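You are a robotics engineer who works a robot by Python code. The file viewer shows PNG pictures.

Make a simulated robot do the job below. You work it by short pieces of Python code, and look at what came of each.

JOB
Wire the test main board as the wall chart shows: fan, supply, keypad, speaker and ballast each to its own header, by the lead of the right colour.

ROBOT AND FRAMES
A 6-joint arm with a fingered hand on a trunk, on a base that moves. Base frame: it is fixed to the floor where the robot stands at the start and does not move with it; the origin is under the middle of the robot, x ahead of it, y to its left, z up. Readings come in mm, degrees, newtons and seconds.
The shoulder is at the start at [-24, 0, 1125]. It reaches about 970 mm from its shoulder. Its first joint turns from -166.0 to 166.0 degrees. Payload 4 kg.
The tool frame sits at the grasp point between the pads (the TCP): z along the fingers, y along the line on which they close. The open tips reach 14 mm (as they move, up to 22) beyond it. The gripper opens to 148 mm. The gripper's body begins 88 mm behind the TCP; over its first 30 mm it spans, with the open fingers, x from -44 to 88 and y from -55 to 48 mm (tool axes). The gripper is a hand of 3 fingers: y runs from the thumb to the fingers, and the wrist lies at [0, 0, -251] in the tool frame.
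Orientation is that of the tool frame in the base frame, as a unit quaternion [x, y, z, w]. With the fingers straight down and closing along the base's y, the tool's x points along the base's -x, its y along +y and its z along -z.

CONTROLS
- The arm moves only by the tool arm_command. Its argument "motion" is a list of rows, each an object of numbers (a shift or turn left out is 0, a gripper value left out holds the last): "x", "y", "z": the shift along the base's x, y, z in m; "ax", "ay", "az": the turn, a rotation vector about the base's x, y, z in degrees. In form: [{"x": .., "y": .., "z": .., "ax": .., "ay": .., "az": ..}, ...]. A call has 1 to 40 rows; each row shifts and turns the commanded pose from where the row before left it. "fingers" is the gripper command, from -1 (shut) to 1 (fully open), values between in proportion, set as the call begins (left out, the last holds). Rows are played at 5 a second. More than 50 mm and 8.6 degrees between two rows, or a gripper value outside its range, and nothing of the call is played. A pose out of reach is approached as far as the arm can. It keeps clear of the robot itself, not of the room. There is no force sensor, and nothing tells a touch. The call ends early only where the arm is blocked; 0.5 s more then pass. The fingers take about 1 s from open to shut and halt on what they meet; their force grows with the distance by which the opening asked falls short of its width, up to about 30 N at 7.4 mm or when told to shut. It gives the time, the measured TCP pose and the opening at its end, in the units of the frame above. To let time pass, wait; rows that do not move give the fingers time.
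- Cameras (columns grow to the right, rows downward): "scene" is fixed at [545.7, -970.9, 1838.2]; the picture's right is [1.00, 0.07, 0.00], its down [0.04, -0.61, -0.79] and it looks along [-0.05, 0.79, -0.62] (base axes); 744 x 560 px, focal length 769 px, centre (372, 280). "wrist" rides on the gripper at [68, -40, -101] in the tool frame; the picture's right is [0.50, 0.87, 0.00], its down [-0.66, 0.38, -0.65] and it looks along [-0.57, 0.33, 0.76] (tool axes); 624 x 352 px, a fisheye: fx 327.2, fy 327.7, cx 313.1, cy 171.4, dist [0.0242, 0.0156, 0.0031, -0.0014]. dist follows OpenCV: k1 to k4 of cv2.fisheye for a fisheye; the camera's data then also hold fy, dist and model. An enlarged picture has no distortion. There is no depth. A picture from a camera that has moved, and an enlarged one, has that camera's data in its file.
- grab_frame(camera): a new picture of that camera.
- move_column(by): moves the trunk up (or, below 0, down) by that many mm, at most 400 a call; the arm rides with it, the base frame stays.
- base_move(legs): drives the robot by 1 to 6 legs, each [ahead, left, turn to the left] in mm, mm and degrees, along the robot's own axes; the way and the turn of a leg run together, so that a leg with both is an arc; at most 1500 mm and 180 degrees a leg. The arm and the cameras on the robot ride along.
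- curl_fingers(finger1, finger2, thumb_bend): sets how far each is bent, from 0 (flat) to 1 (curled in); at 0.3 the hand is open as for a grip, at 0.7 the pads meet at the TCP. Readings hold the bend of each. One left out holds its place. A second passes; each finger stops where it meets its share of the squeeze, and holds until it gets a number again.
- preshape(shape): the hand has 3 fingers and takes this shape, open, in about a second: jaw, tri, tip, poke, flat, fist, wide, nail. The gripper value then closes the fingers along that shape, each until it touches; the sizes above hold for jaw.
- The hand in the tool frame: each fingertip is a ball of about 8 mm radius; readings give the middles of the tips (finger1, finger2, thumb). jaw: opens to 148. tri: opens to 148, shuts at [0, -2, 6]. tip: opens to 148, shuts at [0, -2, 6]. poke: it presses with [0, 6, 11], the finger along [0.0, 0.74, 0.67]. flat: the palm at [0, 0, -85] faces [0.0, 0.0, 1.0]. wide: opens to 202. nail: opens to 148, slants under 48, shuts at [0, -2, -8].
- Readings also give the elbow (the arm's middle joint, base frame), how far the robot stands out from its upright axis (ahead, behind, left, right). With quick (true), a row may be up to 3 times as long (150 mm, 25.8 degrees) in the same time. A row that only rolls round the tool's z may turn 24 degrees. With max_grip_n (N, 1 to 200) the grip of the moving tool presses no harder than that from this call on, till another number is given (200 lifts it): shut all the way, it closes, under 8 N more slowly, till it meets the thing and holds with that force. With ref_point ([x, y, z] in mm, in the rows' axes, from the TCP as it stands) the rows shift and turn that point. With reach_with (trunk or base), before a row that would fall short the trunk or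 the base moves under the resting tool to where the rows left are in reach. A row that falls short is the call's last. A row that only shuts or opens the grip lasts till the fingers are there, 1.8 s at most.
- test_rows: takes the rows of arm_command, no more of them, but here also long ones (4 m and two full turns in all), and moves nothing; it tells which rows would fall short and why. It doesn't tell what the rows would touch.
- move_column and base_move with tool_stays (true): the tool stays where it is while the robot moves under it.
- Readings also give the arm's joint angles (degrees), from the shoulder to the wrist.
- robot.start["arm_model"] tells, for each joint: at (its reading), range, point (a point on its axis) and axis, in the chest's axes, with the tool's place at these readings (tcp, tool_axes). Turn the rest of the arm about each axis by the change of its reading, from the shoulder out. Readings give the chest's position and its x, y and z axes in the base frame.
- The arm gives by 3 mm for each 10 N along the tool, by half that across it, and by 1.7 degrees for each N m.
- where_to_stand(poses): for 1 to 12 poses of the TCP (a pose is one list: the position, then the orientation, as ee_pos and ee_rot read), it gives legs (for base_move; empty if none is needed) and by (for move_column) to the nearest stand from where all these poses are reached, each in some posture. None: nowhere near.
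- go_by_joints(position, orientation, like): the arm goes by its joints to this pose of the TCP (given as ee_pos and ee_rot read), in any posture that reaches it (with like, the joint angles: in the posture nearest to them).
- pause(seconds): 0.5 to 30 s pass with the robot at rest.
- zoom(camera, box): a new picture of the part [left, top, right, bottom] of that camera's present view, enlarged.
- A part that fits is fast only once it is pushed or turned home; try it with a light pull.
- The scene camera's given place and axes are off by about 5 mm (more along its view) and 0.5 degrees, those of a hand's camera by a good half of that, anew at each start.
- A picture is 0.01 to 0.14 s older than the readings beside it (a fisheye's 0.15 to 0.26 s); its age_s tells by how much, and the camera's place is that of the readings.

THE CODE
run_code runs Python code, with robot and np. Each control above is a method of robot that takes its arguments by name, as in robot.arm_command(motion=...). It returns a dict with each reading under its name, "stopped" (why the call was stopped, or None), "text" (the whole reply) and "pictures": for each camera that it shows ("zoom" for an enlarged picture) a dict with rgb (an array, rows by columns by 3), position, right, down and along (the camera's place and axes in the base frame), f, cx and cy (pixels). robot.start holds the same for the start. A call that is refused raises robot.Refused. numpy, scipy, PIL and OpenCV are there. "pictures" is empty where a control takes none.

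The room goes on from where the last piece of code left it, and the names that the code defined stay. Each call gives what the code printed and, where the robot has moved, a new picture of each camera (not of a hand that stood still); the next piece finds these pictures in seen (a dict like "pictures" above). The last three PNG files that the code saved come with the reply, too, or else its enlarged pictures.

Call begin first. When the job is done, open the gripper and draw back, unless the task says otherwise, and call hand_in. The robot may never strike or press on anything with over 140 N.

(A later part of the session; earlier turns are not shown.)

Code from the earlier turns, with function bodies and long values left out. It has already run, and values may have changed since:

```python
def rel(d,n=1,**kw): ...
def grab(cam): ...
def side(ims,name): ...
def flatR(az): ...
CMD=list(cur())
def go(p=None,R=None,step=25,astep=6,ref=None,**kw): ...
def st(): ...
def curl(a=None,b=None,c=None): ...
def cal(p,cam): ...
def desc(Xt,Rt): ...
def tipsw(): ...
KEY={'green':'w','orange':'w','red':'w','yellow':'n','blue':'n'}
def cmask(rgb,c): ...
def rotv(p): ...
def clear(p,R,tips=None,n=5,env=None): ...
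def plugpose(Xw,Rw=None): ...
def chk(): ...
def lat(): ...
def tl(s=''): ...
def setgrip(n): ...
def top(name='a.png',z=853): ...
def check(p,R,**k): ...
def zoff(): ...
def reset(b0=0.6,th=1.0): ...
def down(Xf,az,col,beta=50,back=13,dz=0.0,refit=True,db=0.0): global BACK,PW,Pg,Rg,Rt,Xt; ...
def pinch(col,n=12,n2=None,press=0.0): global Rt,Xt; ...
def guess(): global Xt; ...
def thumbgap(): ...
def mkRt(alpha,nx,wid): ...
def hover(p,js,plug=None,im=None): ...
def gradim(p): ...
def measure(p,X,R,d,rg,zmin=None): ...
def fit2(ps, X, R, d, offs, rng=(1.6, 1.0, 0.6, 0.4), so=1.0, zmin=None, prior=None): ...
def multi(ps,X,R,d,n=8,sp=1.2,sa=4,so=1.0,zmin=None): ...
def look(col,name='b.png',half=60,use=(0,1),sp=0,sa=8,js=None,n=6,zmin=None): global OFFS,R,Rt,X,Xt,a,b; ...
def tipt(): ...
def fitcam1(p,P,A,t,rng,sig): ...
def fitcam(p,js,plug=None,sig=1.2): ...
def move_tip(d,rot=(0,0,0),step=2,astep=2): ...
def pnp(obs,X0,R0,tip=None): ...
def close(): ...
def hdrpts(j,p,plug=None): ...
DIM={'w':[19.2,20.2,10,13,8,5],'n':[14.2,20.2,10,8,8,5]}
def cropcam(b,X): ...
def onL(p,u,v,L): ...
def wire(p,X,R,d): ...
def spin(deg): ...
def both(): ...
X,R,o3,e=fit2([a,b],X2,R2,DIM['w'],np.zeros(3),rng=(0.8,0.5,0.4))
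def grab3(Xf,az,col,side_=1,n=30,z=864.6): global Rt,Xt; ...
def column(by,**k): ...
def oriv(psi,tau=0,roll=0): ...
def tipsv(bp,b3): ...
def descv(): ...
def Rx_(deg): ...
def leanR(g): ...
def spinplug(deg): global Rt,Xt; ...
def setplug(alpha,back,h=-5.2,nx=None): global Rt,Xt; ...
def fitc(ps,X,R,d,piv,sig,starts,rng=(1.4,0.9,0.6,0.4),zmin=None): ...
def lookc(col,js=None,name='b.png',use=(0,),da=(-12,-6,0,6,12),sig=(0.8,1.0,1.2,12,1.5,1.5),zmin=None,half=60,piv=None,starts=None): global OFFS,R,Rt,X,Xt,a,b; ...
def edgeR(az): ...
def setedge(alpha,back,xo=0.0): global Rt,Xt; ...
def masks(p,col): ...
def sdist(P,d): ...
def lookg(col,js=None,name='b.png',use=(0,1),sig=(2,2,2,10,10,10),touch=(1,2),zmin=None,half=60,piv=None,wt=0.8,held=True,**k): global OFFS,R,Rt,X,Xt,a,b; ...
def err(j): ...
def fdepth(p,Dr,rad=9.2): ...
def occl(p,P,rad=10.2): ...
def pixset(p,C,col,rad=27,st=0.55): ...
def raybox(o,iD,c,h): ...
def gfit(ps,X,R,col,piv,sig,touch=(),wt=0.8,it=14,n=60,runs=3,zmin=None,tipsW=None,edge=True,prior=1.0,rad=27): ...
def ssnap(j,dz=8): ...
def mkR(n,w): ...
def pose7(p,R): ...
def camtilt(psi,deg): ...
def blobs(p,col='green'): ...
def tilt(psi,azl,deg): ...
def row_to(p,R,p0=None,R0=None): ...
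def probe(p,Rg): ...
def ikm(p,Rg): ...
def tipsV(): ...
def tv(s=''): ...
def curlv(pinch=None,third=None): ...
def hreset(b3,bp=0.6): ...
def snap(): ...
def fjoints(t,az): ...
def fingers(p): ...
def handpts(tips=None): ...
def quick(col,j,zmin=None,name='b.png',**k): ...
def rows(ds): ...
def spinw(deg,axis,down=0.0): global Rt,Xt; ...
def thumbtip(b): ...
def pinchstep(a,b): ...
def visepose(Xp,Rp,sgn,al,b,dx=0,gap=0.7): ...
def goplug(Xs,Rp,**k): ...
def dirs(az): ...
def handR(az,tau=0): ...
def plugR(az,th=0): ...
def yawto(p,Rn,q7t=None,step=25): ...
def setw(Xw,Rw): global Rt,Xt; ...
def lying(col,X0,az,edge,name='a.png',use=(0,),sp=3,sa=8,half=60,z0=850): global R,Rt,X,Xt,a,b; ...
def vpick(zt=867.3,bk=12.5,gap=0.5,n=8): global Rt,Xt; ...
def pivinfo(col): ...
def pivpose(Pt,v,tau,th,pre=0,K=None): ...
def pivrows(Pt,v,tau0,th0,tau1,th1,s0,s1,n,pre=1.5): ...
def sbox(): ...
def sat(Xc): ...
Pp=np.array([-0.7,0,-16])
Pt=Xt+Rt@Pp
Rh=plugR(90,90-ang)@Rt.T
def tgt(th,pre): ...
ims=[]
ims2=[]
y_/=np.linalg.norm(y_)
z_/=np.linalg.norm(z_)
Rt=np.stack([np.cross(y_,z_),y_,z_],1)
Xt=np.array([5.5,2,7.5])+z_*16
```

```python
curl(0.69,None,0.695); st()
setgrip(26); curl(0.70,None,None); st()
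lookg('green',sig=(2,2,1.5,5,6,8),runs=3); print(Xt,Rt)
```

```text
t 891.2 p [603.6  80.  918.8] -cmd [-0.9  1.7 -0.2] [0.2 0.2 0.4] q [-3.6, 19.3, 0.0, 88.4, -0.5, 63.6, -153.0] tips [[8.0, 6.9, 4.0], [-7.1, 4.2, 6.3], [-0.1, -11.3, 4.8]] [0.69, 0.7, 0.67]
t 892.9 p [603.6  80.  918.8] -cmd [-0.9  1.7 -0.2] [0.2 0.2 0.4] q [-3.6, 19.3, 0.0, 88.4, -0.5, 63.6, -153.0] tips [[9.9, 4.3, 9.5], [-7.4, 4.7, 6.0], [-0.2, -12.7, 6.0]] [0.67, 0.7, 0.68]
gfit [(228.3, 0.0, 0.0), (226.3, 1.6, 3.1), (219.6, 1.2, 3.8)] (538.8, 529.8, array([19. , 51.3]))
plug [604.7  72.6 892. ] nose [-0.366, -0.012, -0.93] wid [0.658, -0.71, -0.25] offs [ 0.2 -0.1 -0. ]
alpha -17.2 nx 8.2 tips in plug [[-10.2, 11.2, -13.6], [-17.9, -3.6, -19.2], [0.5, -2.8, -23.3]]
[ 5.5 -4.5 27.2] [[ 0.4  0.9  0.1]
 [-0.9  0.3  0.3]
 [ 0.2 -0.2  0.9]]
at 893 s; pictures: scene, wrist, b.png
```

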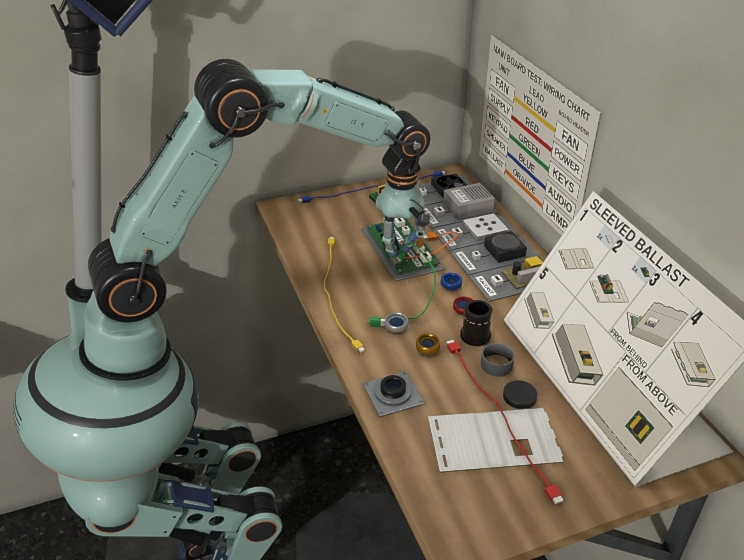

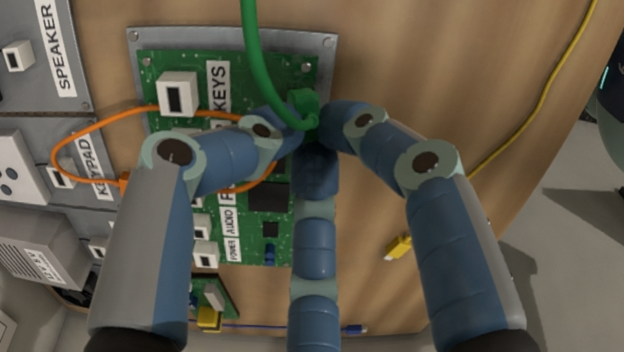

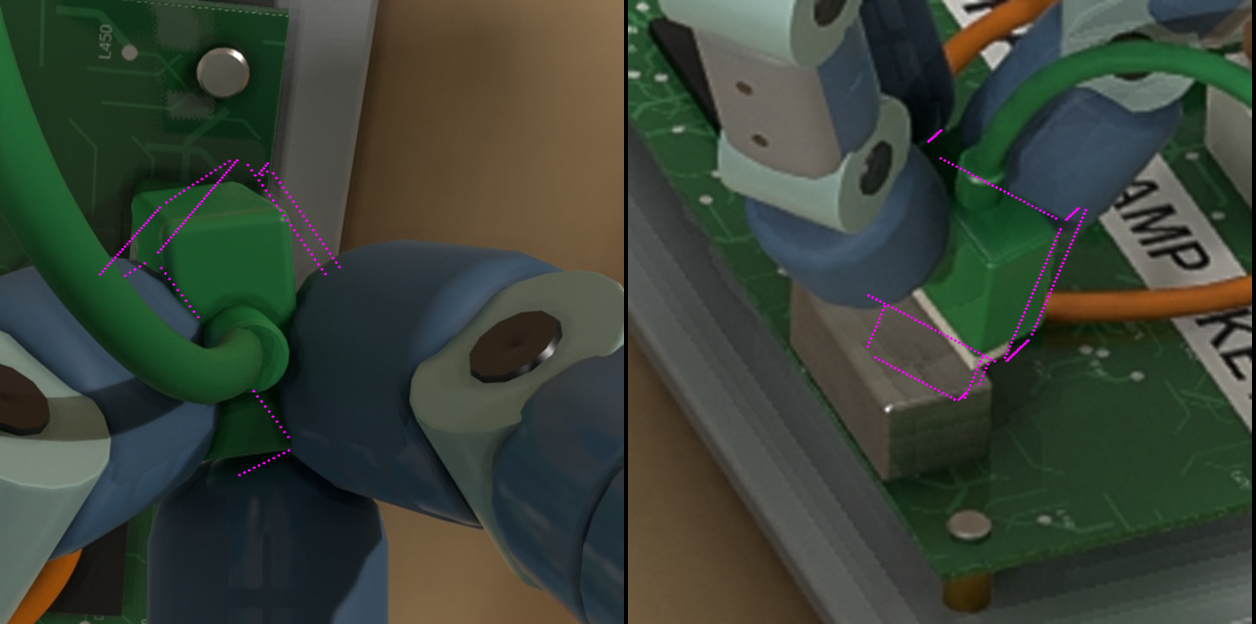

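```python
setgrip(7)
P0=tipsV()[[0,2]].mean(0)
go([560,140,915],None,ref=P0,step=10)
go([545,165,884],None,ref=P0,step=8); st()
ims=[sat([545,165,870])]
for k in range(3):
    rel([1.5,-5,-5.5],2); ims.append(sat([545,160,868]))
side(ims,'a.png'); st(); print(tipsw())
```

```text
t 897.5 p [544.5 172.8 892.1] -cmd [-2.5  1.9  1.1] [0.1 0.1 0.6] q [-15.5, 15.5, 0.0, 100.4, -2.7, 55.7, -139.9] tips [[11.2, 9.5, 9.0], [-7.4, 4.7, 6.0], [0.0, -9.7, 4.8]] [0.65, 0.7, 0.68]
t 900.0 p [551.1 158.7 877.1] -cmd [-0.4  2.8  2.6] [ 0.4 -0.   0.2] q [-13.4, 16.6, 0.0, 100.9, -2.2, 53.7, -142.2] tips [[12.0, 11.0, 7.9], [-4.8, 4.6, 4.9], [-0.3, -10.1, 5.2]] [0.65, 0.71, 0.68]
[[535.9 152.1 869.8]
 [548.6 164.9 872.3]
 [560.2 154.9 871.5]]
at 900 s; pictures: scene, wrist, a.png
```

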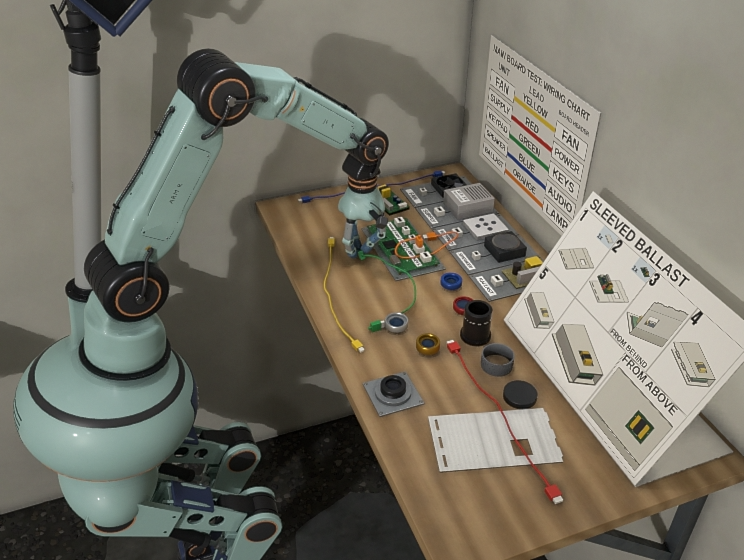

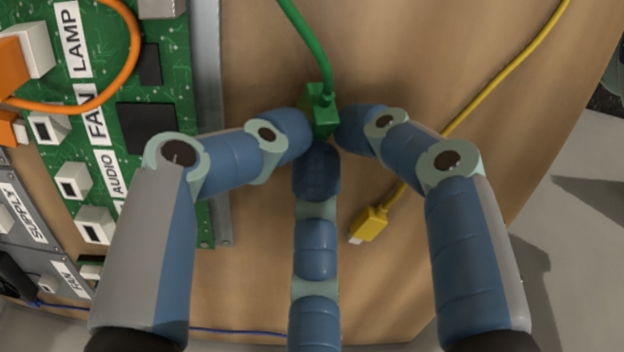

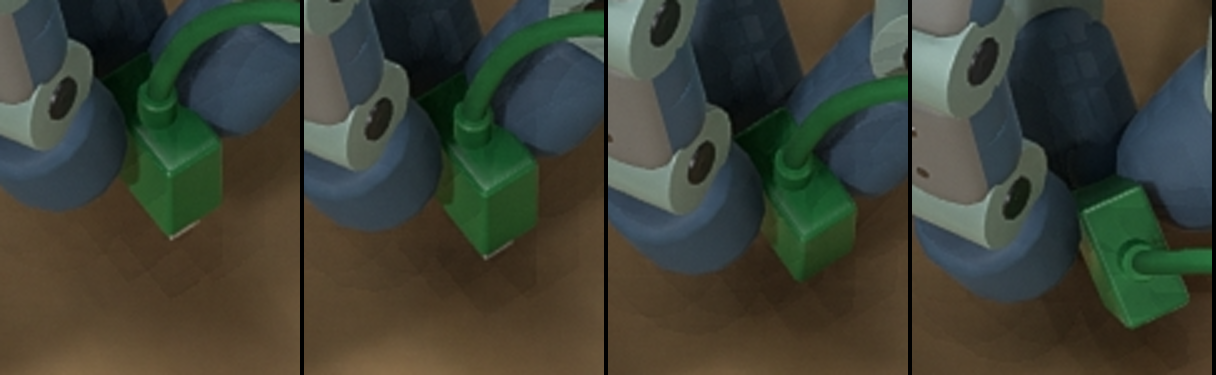

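```python
rel([0,-2,-3]); curl(0.62,0.66,0.6); rel([0,0,22],3)
curl(0.69,0.69,0.59)
side([snap(),sat([545,160,860])],'b.png')
XG,azg=lying('green',[548,165],100,True,sp=6,sa=20)
```

```text
lying [551.9 158.1 859.6] az 131.1 (191, 0.053) in tool [-3.9 -2.7 33.4] tool-cmd [-2.2  1.7 -0.4]
at 905 s; pictures: scene, wrist, b.png, a.png
```

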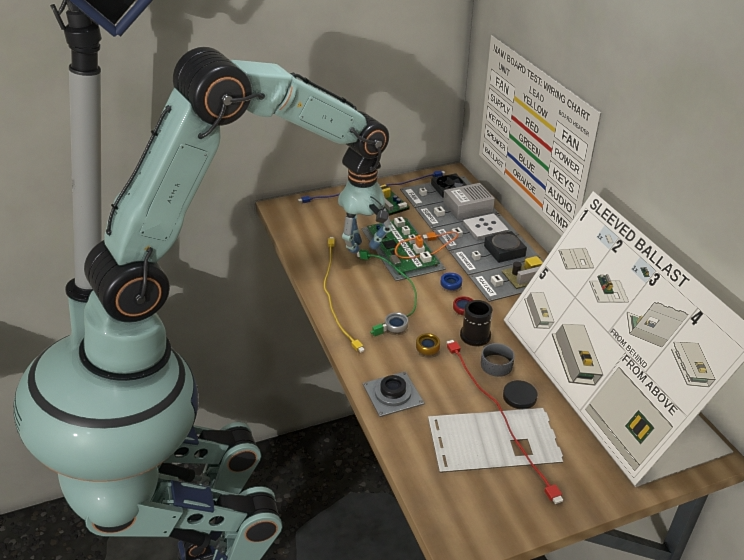

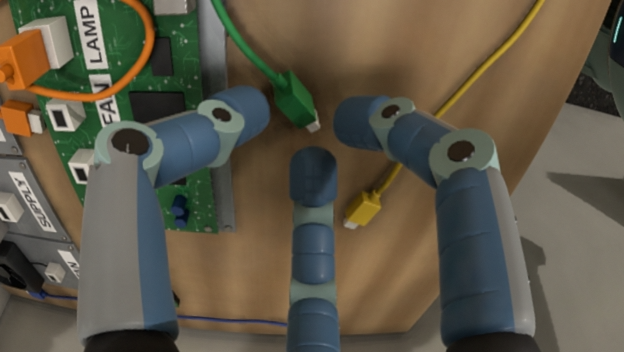

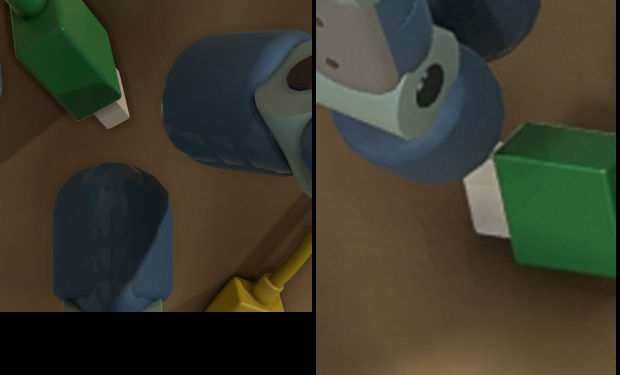

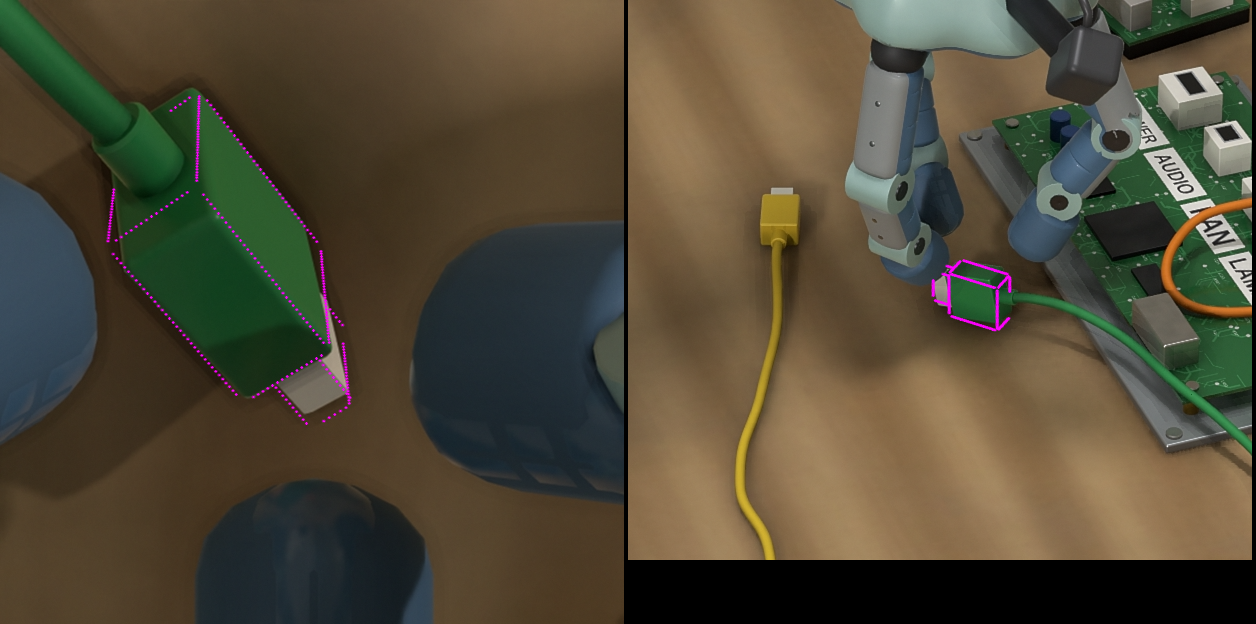

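```python
def vopen(th=0.59):
    setgrip(20)
    for k in range(3):
        r=curl(0.69,0.69,th)
        if abs(r['bend'][0]-0.69)<0.012 and abs(r['bend'][1]-0.69)<0.012 and abs(r['bend'][2]-th)<0.02: break
    print(r['bend'],r['fingertips'])
vopen(0.55)
Rg=handR(92); print(ikm(np.array([540,153,868.]),Rg),clear(np.array([540,153,868.]),Rg))
go([539.5,153,890],Rg,step=6,astep=5); go([539.5,153,868.3],Rg,step=5); ims=[snap()]
setgrip(8)
rel([4,0,0],2); curl(None,None,0.6); ims.append(snap())
rel([4,0,0],2); curl(None,None,0.75); ims.append(snap()); st()
curl(None,None,0.6); rel([-2,0,0]); rel([0,0,12],2); side(ims,'b.png')
XG,azg=lying('green',[556,161],95,True,sp=5,sa=15)
```

```text
[0.69, 0.69, 0.55] [[9.0, 5.0, 6.4], [-8.7, 4.7, 7.1], [-0.4, -34.7, 5.9]]
[[-13.0, 15.0, 0.0, 106.0, -4.0, 48.0, -167.0]] [('f2.0', 'table', 2.4), ('f1.0', 'table', 3.1), ('f3.0', 'table', 3.6), ('f3.0', 'base', 7.6), ('f3.1', 'pcb', 11.1)]
t 913.3 p [547.2 155.2 868.2] -cmd [-0.3  2.2 -0.1] [0.  0.2 0.6] q [-13.6, 15.5, 0.0, 104.8, -3.3, 48.8, -167.4] tips [[7.6, 5.6, 5.6], [-9.1, 6.4, 5.6], [0.0, -16.7, 7.7]] [0.69, 0.69, 0.66]
lying [553.3 161.8 859.6] az 123.2 (133, 0.022) in tool [ -6.1 -10.2  20.6] tool-cmd [-2.1  2.2 -0.1]
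at 916 s; pictures: scene, wrist, b.png, a.png
```

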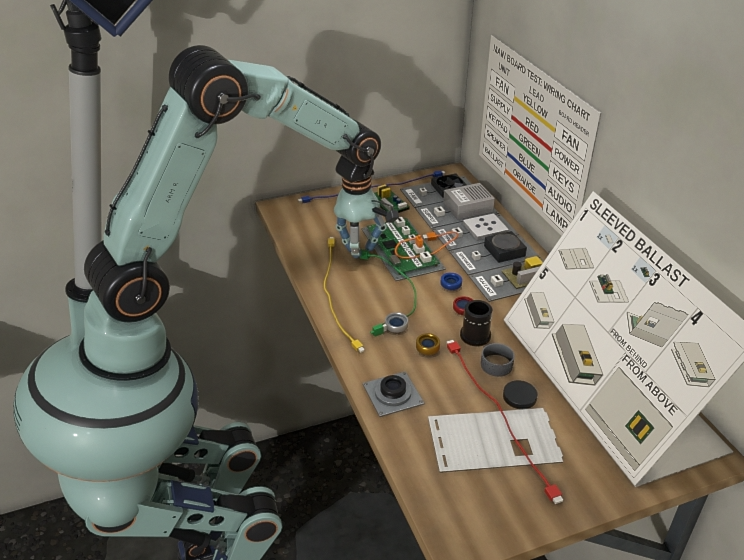

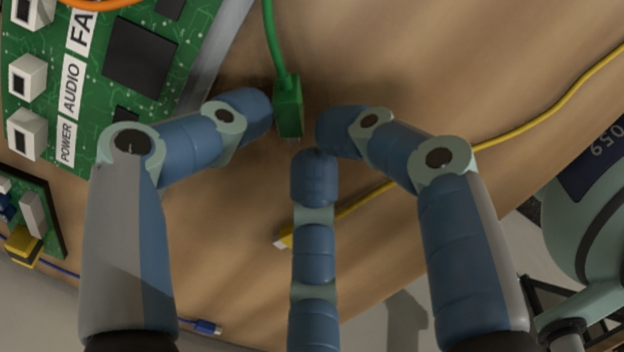

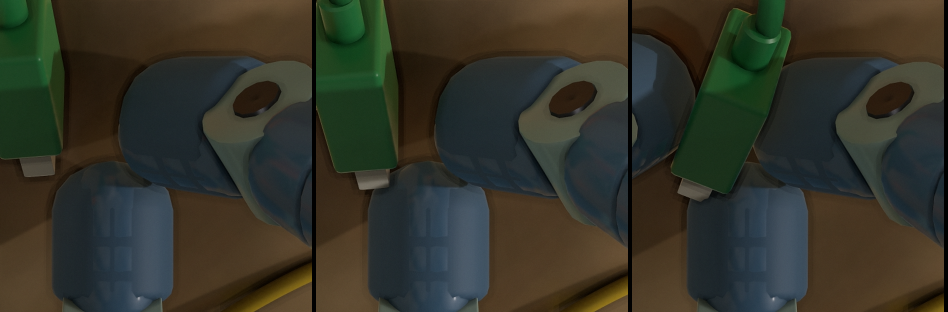

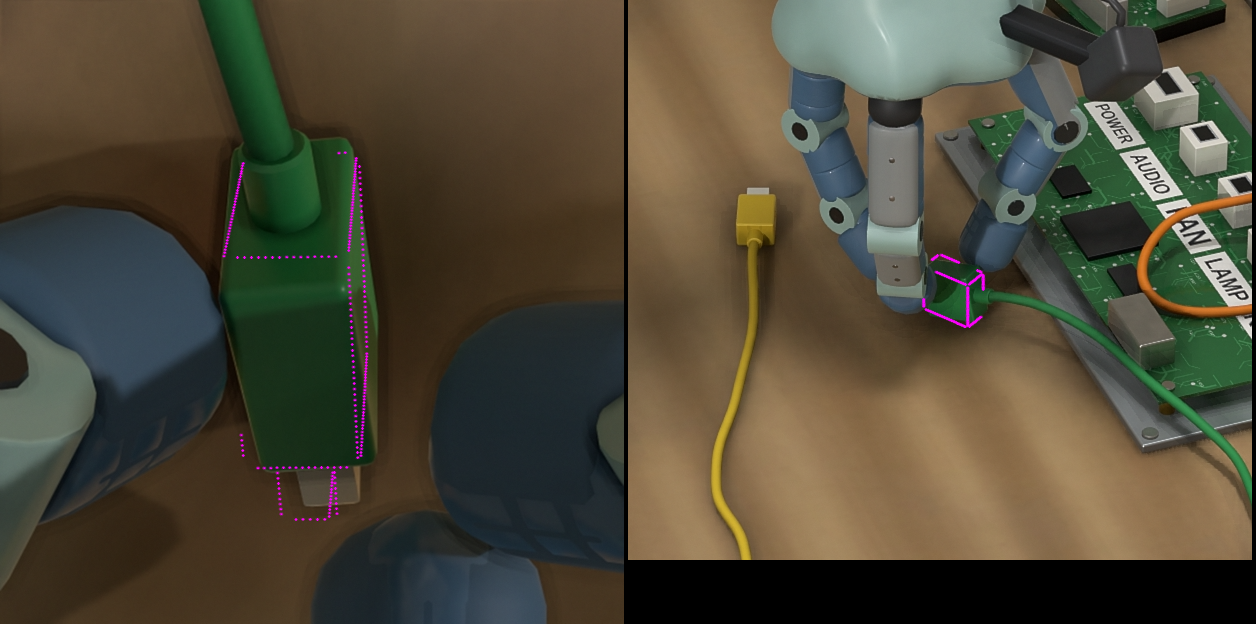

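```python
go([544,150.5,880],Rg,step=5); go([544,150.5,867.3],Rg,step=4); ims=[snap()]
rel([3,0,0],2); curl(None,None,0.75); ims.append(snap()); st()
rel([0,0,20],3); ims.append(snap()); side(ims,'a.png')
Xt=np.array([-10.5,-7.5,7.7]); Rt=handR(0).T@plugR(0)
lookg('green',sig=(2,1.5,2,6,6,6),runs=3); print(Xt,pivinfo('green'))
```

```text
t 919.6 p [545.  152.1 867.1] -cmd [-2.   1.6 -0.2] [0.  0.2 0.6] q [-13.1, 15.4, 0.0, 105.1, -3.2, 48.6, -167.9] tips [[9.4, 5.4, 6.6], [-8.9, 6.0, 5.8], [-0.1, -17.9, 7.1]] [0.69, 0.68, 0.66]
gfit [(212.4, 0.0, 0.0), (212.0, 0.1, 0.1), (210.4, 0.3, 0.6)] (346.5, 344.3, array([67.6, 41.6]))
plug [550.1 159.8 876.1] nose [-0.166, 0.967, -0.191] wid [-0.017, -0.197, -0.98] offs [-0.7  0.6  0.4]
alpha -32.5 nx -76.8 tips in plug [[0.7, 12.8, -14.0], [-3.5, 11.4, 2.6], [-1.6, -10.2, -8.0]]
[-6.7 -5.1 10.4] (array([ 0.8, -6.2,  7.3]), array([-4.9,  0. , 16. ]), np.float64(78.79465065231352))
at 921 s; pictures: scene, wrist, a.png, b.png
```

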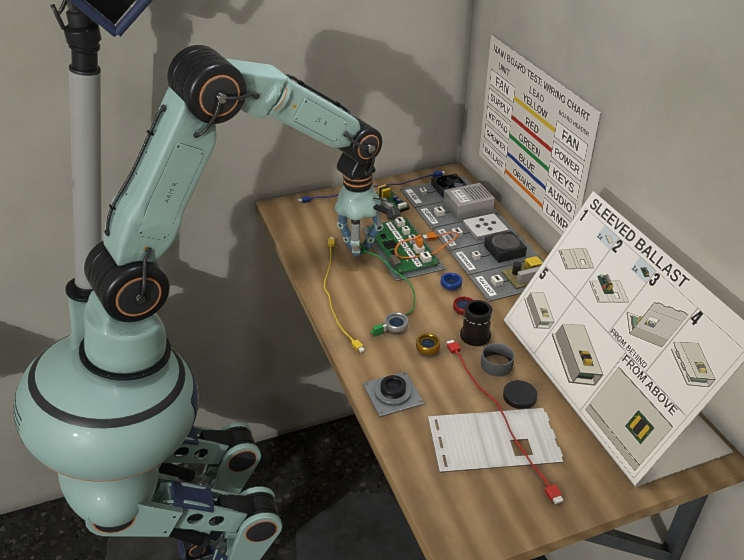

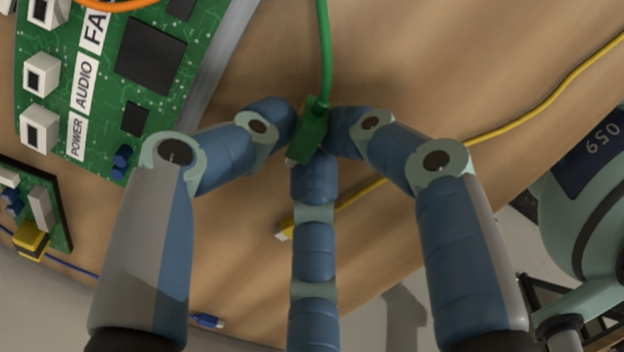

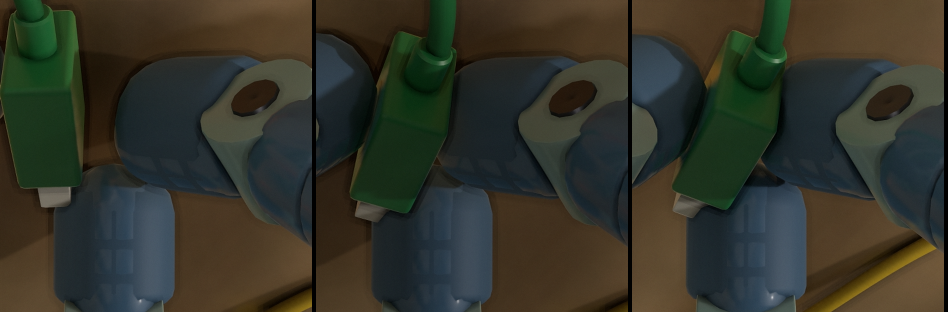

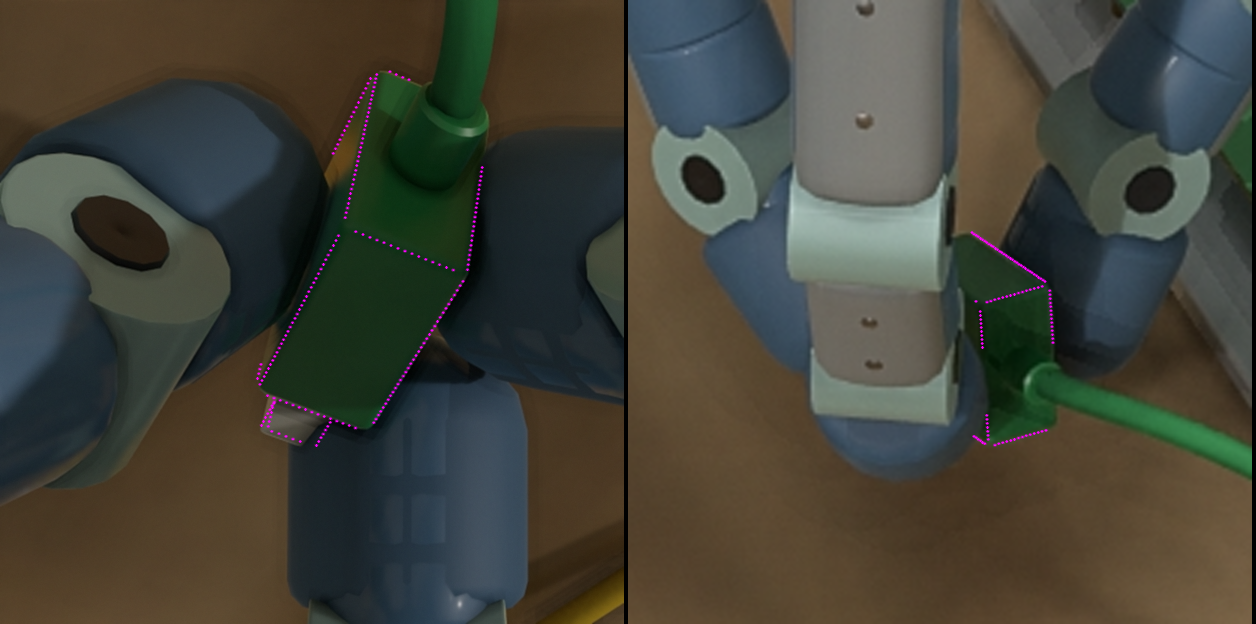

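```python
rel([0,0,-20],3); curl(None,None,0.62); rel([0,-4,0],2); curl(None,None,0.75); st(); rel([0,0,20],3)
Xt=Xt+[-4,0,0]
lookg('green',sig=(2,1.5,2,6,6,6),runs=3); print(Xt,pivinfo('green'))
```

```text
t 925.2 p [545.4 147.5 867.4] -cmd [-1.6  1.   0.1] [0.  0.2 0.6] q [-12.7, 15.3, 0.0, 105.4, -3.1, 48.5, -168.4] tips [[8.3, 6.2, 6.0], [-9.7, 6.2, 6.6], [-0.1, -16.2, 8.1]] [0.69, 0.68, 0.68]
gfit [(208.3, 0.0, 0.0), (207.5, 0.2, 0.2), (206.3, 0.1, 0.7)] (361.9, 361.6, array([62.2, 38.1]))
plug [550.  157.1 877.3] nose [-0.217, 0.973, -0.071] wid [-0.062, -0.086, -0.994] offs [-0.4  0.2  0. ]
alpha -67.5 nx -79.2 tips in plug [[-1.0, 13.2, -15.4], [-3.2, 10.7, 2.6], [-1.4, -9.2, -10.3]]
[-7.9 -5.9  9.4] (array([ 2. , -7.8,  7.3]), array([-5.1,  0. , 18.3]), np.float64(85.80331357701722))
at 927 s; pictures: scene, wrist, b.png
```

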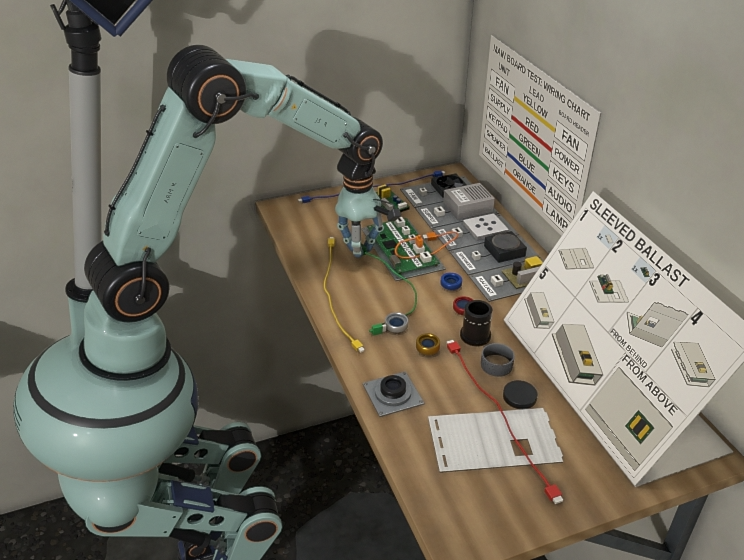

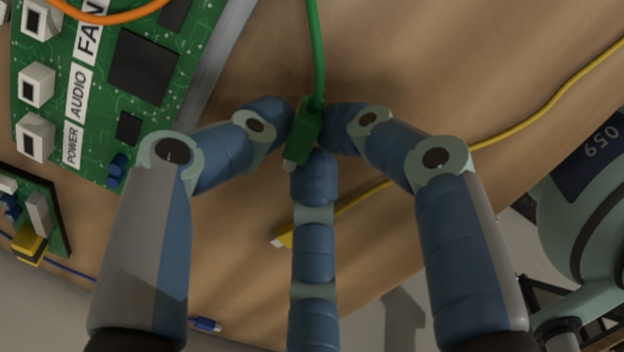

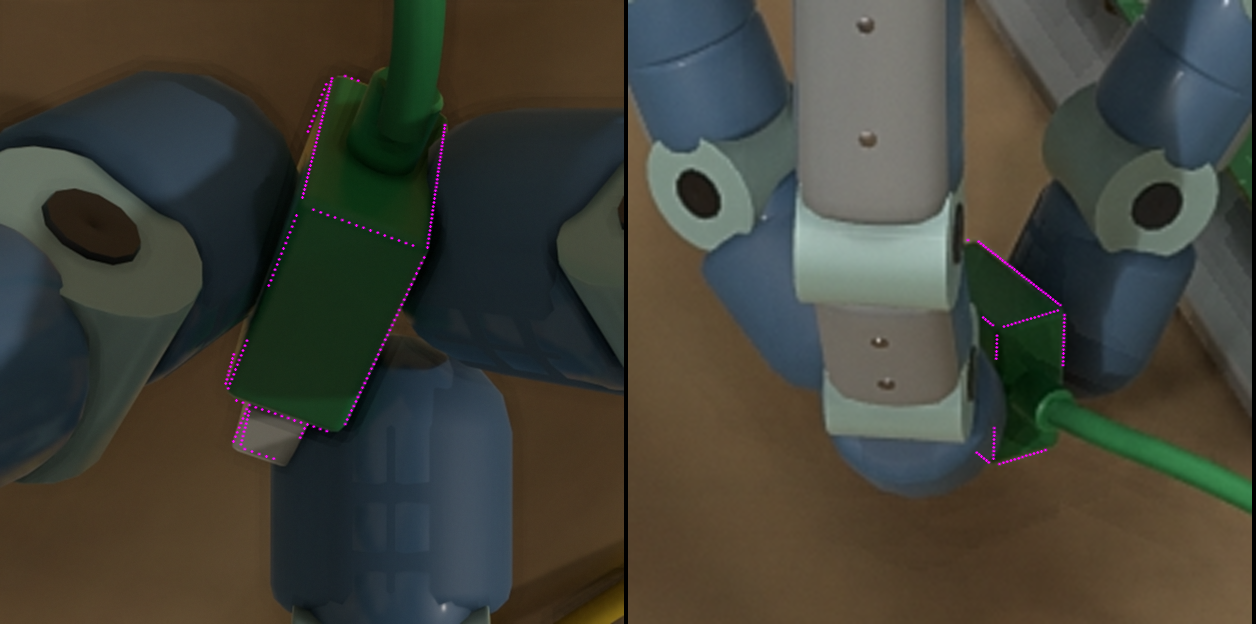

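```python
rel([0,0,-20],3); curl(None,None,0.625); rel([0,-3.5,0],2); curl(None,None,0.75); st(); rel([0,0,20],3)
Xt=Xt+[-3.5,0,0]
lookg('green',sig=(2,1.5,2,6,6,6),runs=3); print(Xt,pivinfo('green'))
```

```text
t 930.9 p [545.4 145.2 867.4] -cmd [-1.6  2.2  0.1] [0.  0.2 0.6] q [-12.2, 15.2, 0.0, 105.4, -3.0, 48.5, -168.9] tips [[9.4, 5.6, 6.2], [-9.7, 5.1, 7.1], [-0.3, -15.4, 8.6]] [0.69, 0.68, 0.68]
gfit [(209.5, 0.0, 0.0), (207.8, 0.3, 0.8), (207.8, 0.2, 0.7)] (366.4, 361.5, array([64.9, 36.7]))
plug [550.7 152.4 877. ] nose [-0.207, 0.97, -0.127] wid [-0.079, -0.146, -0.986] offs [-1.   0.7  0.4]
alpha -52.0 nx -78.0 tips in plug [[-0.9, 13.8, -15.5], [-3.1, 10.3, 3.2], [-1.1, -8.7, -8.6]]
[-7.2 -5.3  9.8] (array([ 1. , -6.8,  7.7]), array([-5.4,  0. , 16.6]), np.float64(82.55403821887043))
at 932 s; pictures: scene, wrist, b.png
```

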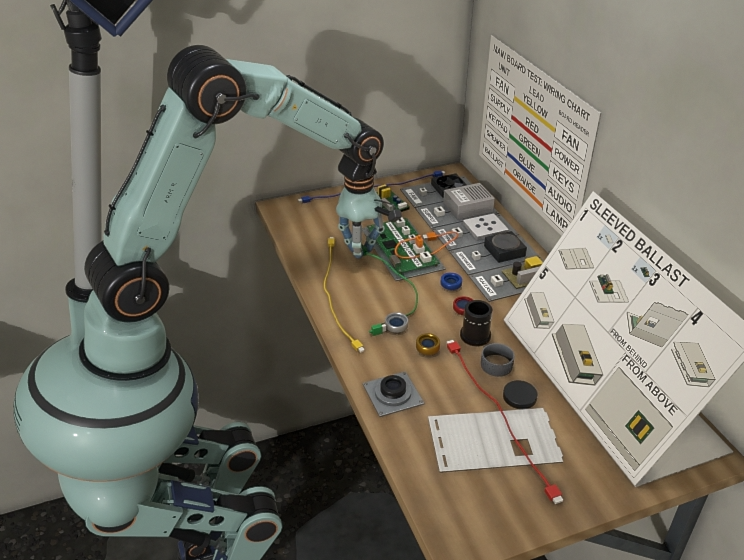

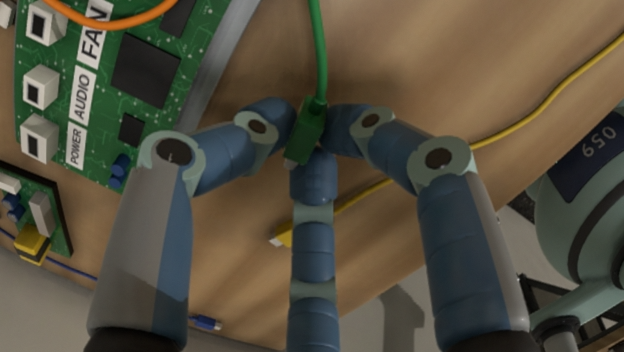

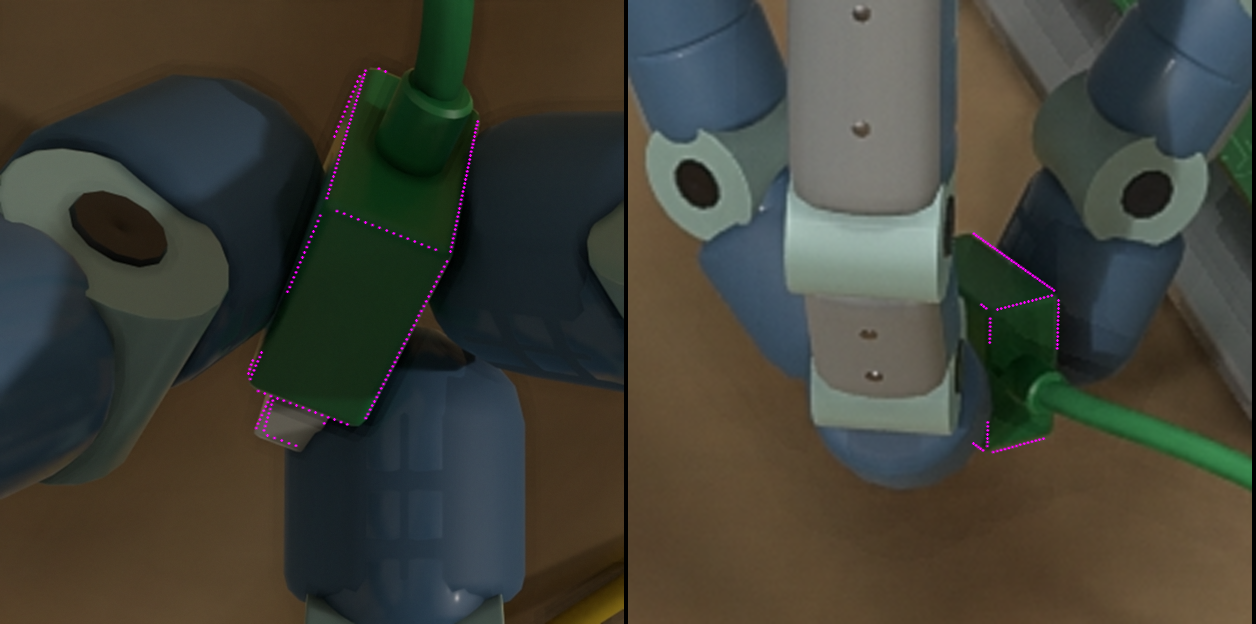

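```python
rel([0,0,-20],3); curl(None,None,0.56); rel([-4,0,0],2); rel([0,0,13],2)
XG,azg=lying('green',[551,153],120,True,sp=4,sa=12,name='a.png')
print(Rt)
cl=Xt+Rt@[0,5,0]; print('left shoulder corner in tool',cl)
d=CMD[1]@np.array([cl[0]+12.0,cl[1]+5.0,0]); p=CMD[0]+d
go(p,None,step=4); p[2]=867.3; go(p,None,step=4); ims=[snap()]
curl(None,None,0.62); ims.append(snap()); rel([2,0,0]); curl(None,None,0.75); st(); rel([0,0,20],3); ims.append(snap())
Xt=np.array([-11.5,-7.5,8.5]); Rt=handR(0).T@plugR(0)
lookg('green',sig=(2,1.5,2,6,6,6),runs=3); print(Xt,pivinfo('green')); side(ims,'c.png')
```

```text
lying [551.6 153.8 859.6] az 130.3 (177, 0.047) in tool [ -8.3 -11.9  21.6] tool-cmd [-2.8  2.   0.9]
[[ 0.   0.6 -0.8]
 [-0.   0.8  0.6]
 [ 1.  -0.   0. ]]
left shoulder corner in tool [-5.3 -7.9 21.6]
t 940.9 p [544.9 137.8 866.5] -cmd [-3.3  1.5 -0.8] [0.  0.2 0.6] q [-11.3, 15.1, 0.0, 105.6, -2.8, 48.4, -169.9] tips [[9.0, 4.0, 6.5], [-8.2, 6.3, 7.2], [0.1, -15.6, 8.0]] [0.69, 0.68, 0.68]
gfit [(94.7, 0.0, 0.0), (94.2, 0.7, 1.6), (92.5, 0.6, 2.1)] (106.8, 93.4, array([50.3, 18.7]))
plug [554.8 158.3 880.8] nose [0.182, 0.983, -0.027] wid [-0.017, -0.024, -1.0] offs [-0.8  0.2 -0.1]
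alpha 83.2 nx -76.8 tips in plug [[-0.4, 9.5, -30.6], [-0.7, 12.7, -14.1], [0.5, -8.7, -19.3]]
[-20.2 -10.4   7.6] (array([-1.4, -6. ,  7.6]), array([-7. ,  0. , 27.3]), np.float64(88.40357419026236))
at 944 s; pictures: scene, wrist, a.png, b.png, c.png
```

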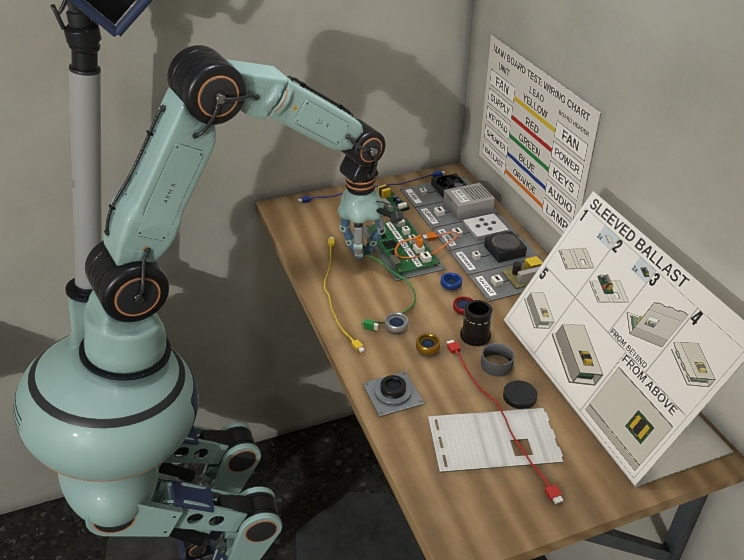

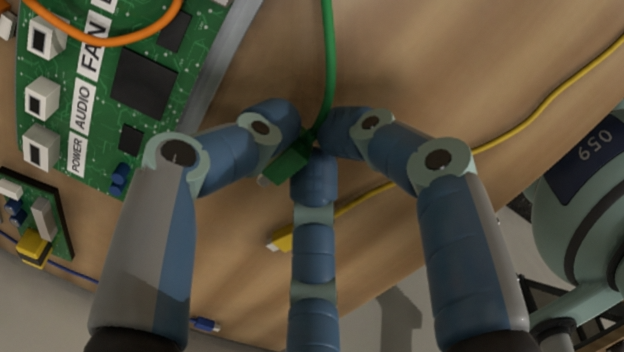

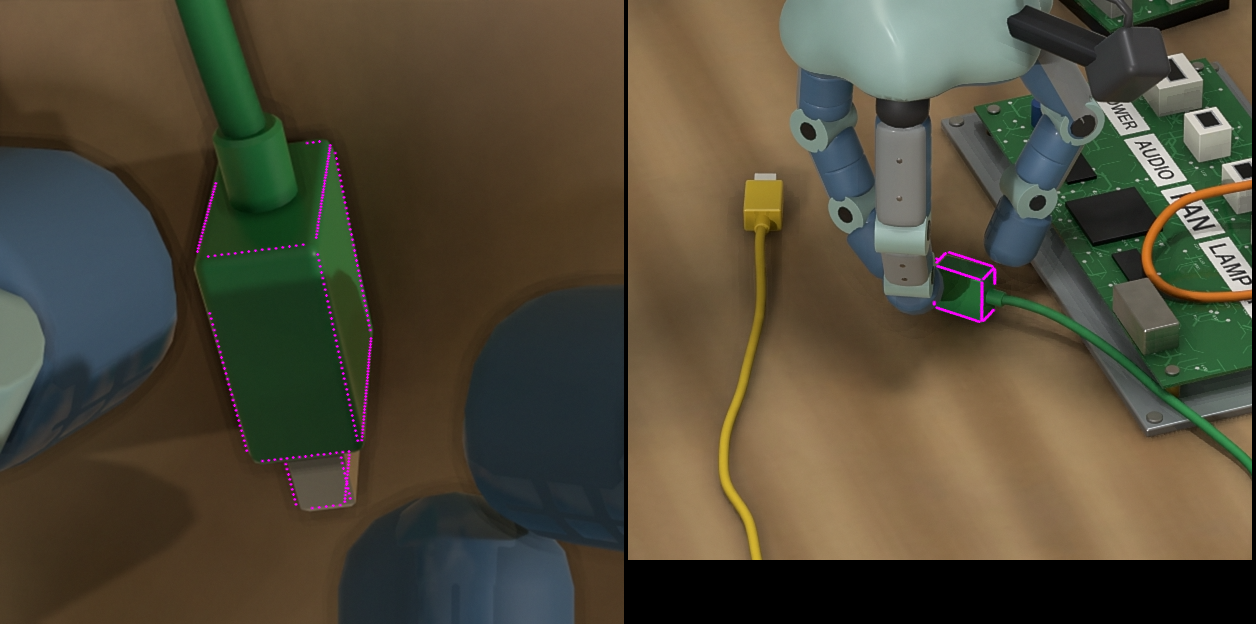

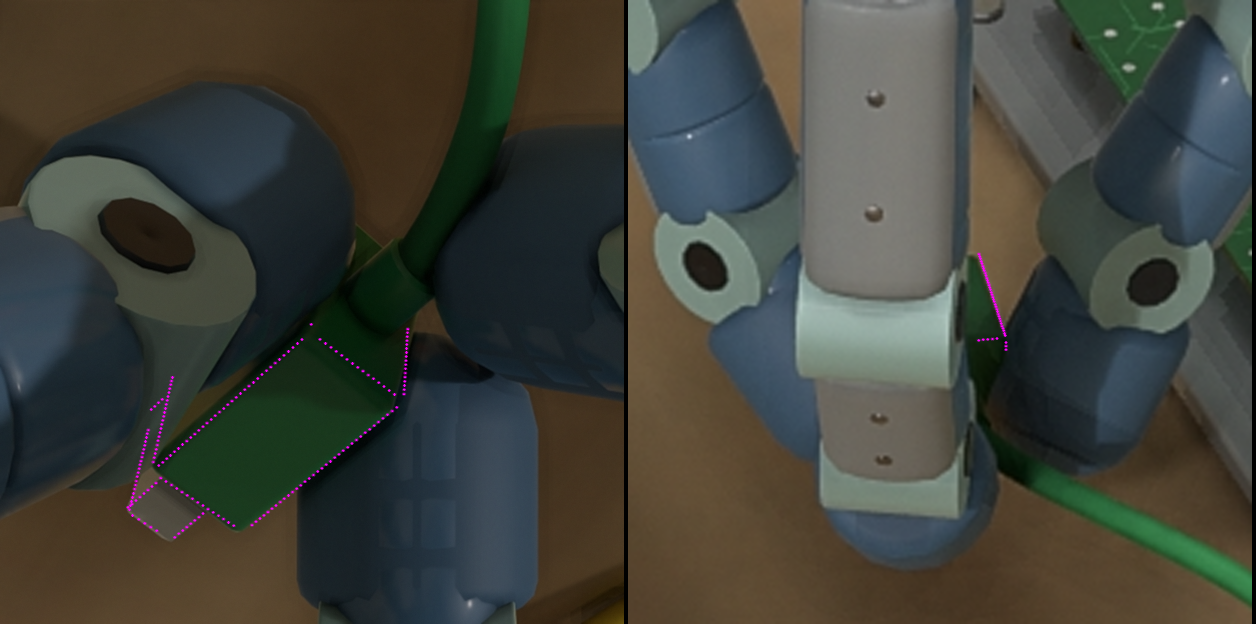

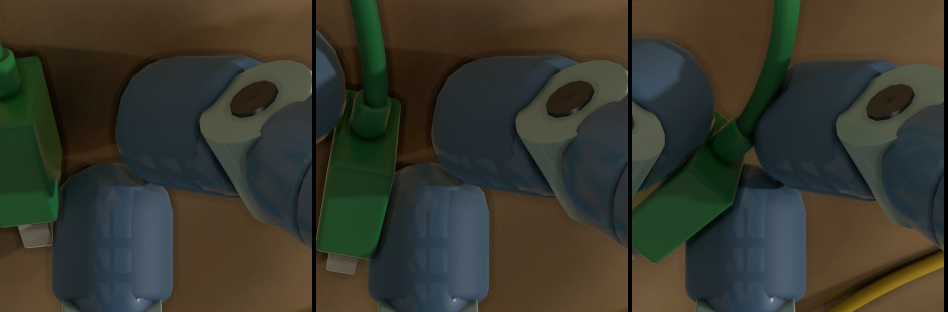

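```python
rel([-18,52,0],7); rel([0,0,-20],3); curl(None,None,0.57); rel([-3,0,0],2); rel([0,0,14],2)
XG,azg=lying('green',[535,210],95,True,sp=5,sa=20,name='a.png'); print(ikm(CMD[0],handR(azg)))
```

```text
lying [534.  213.1 859.6] az 98.3 (114, 0.009) in tool [-21.6 -10.5  22. ] tool-cmd [-2.6  2.7  0.3]
[[-18.0, 13.0, 0.0, 106.0, -5.0, 50.0, -168.0]]
at 950 s; pictures: scene, wrist, a.png
```

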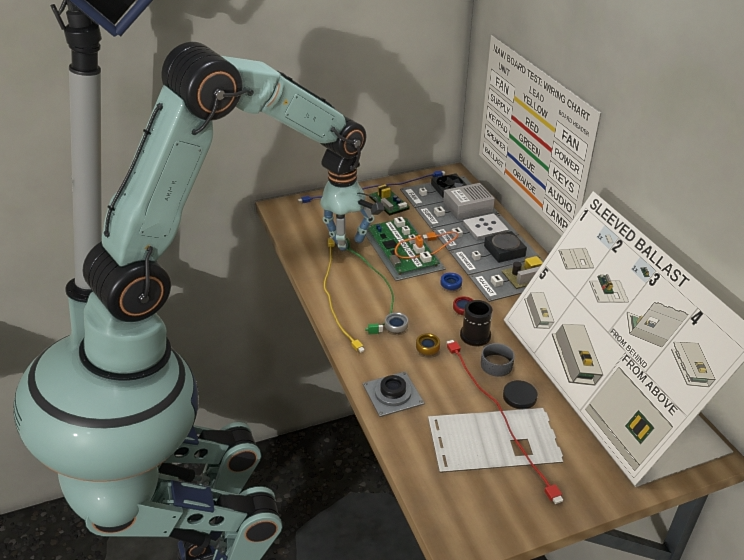

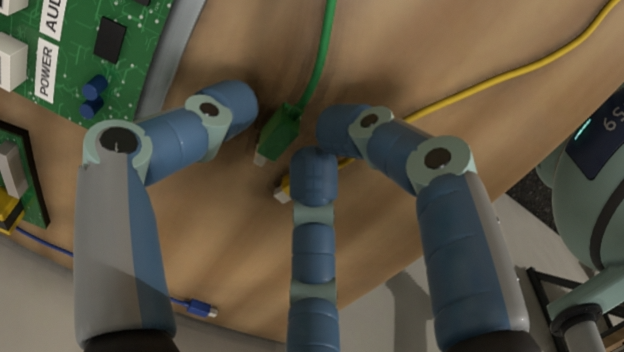

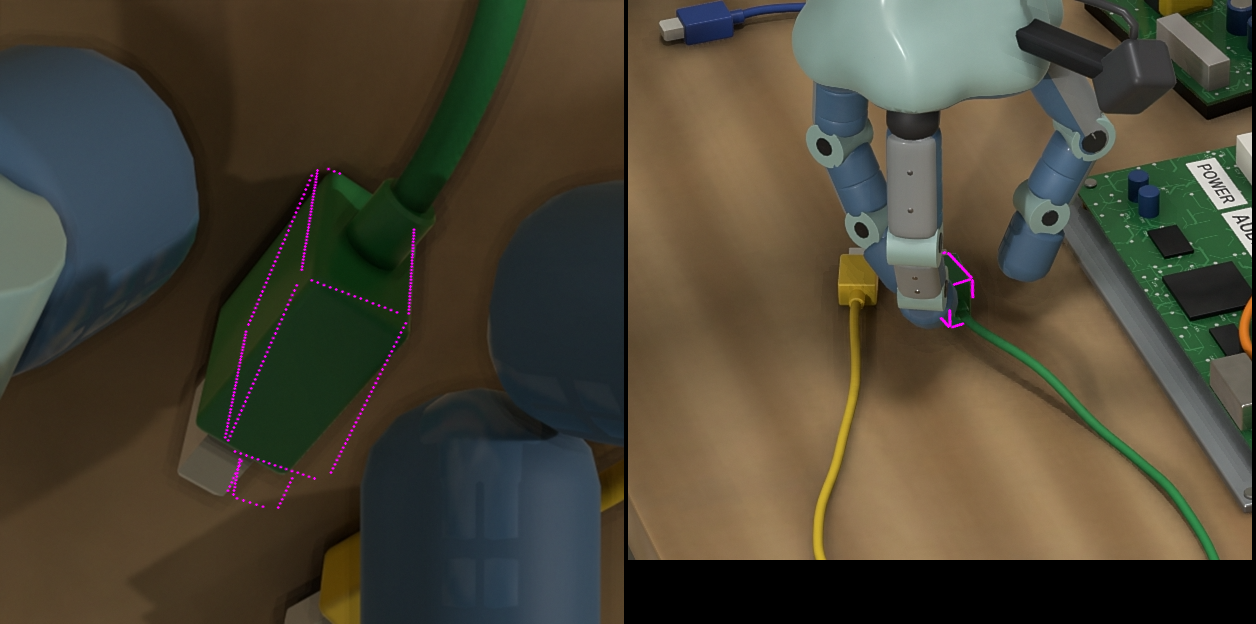

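```python
def lie(col,X0,az,edge,sp=3,sa=8,runs=3,name='a.png',z0=850,use=(0,)):
    d=DIM[KEY[col]]; w=grab('wrist'); tp,tR=w['tool']
    global Xt,Rt
    X0=np.array([X0[0],X0[1],z0+(d[0]/2 if edge else 5.0)]); R0=plugR(az) if edge else flatR(az)
    Xt=(X0-tp)@tR; Rt=tR.T@R0
    lookg(col,sig=(0.15,sp,sp,sa,1.5,0.7) if edge else (sp,0.15,sp,1.0,sa,0.7),runs=runs,held=False,use=use,name=name)
    az=np.degrees(np.arctan2(R[1,2],R[0,2])); print('az',round(az,1),'in tool',Xt,'tool-cmd',tp-CMD[0]); return X.copy(),az
XG,azg=lie('green',[536,212],87,True)
```

```text
gfit [(190.5, 0.0, 0.0), (190.3, 0.1, 0.1), (188.8, 0.5, 0.6)] (329.8, 327.8, array([92.5]))
plug [537.5 214.  859.3] nose [0.086, 0.996, 0.003] wid [-0.026, 0.005, -1.0] offs [0. 0. 0.]
alpha 90.7 nx -82.6 tips in plug [[-15.8, 14.7, -33.3], [-15.9, 17.0, -16.7], [-16.7, -22.9, -19.5]]
az 85.1 in tool [-22.3 -14.   22.4] tool-cmd [-2.6  2.7  0.3]
at 950 s; pictures: a.png
```

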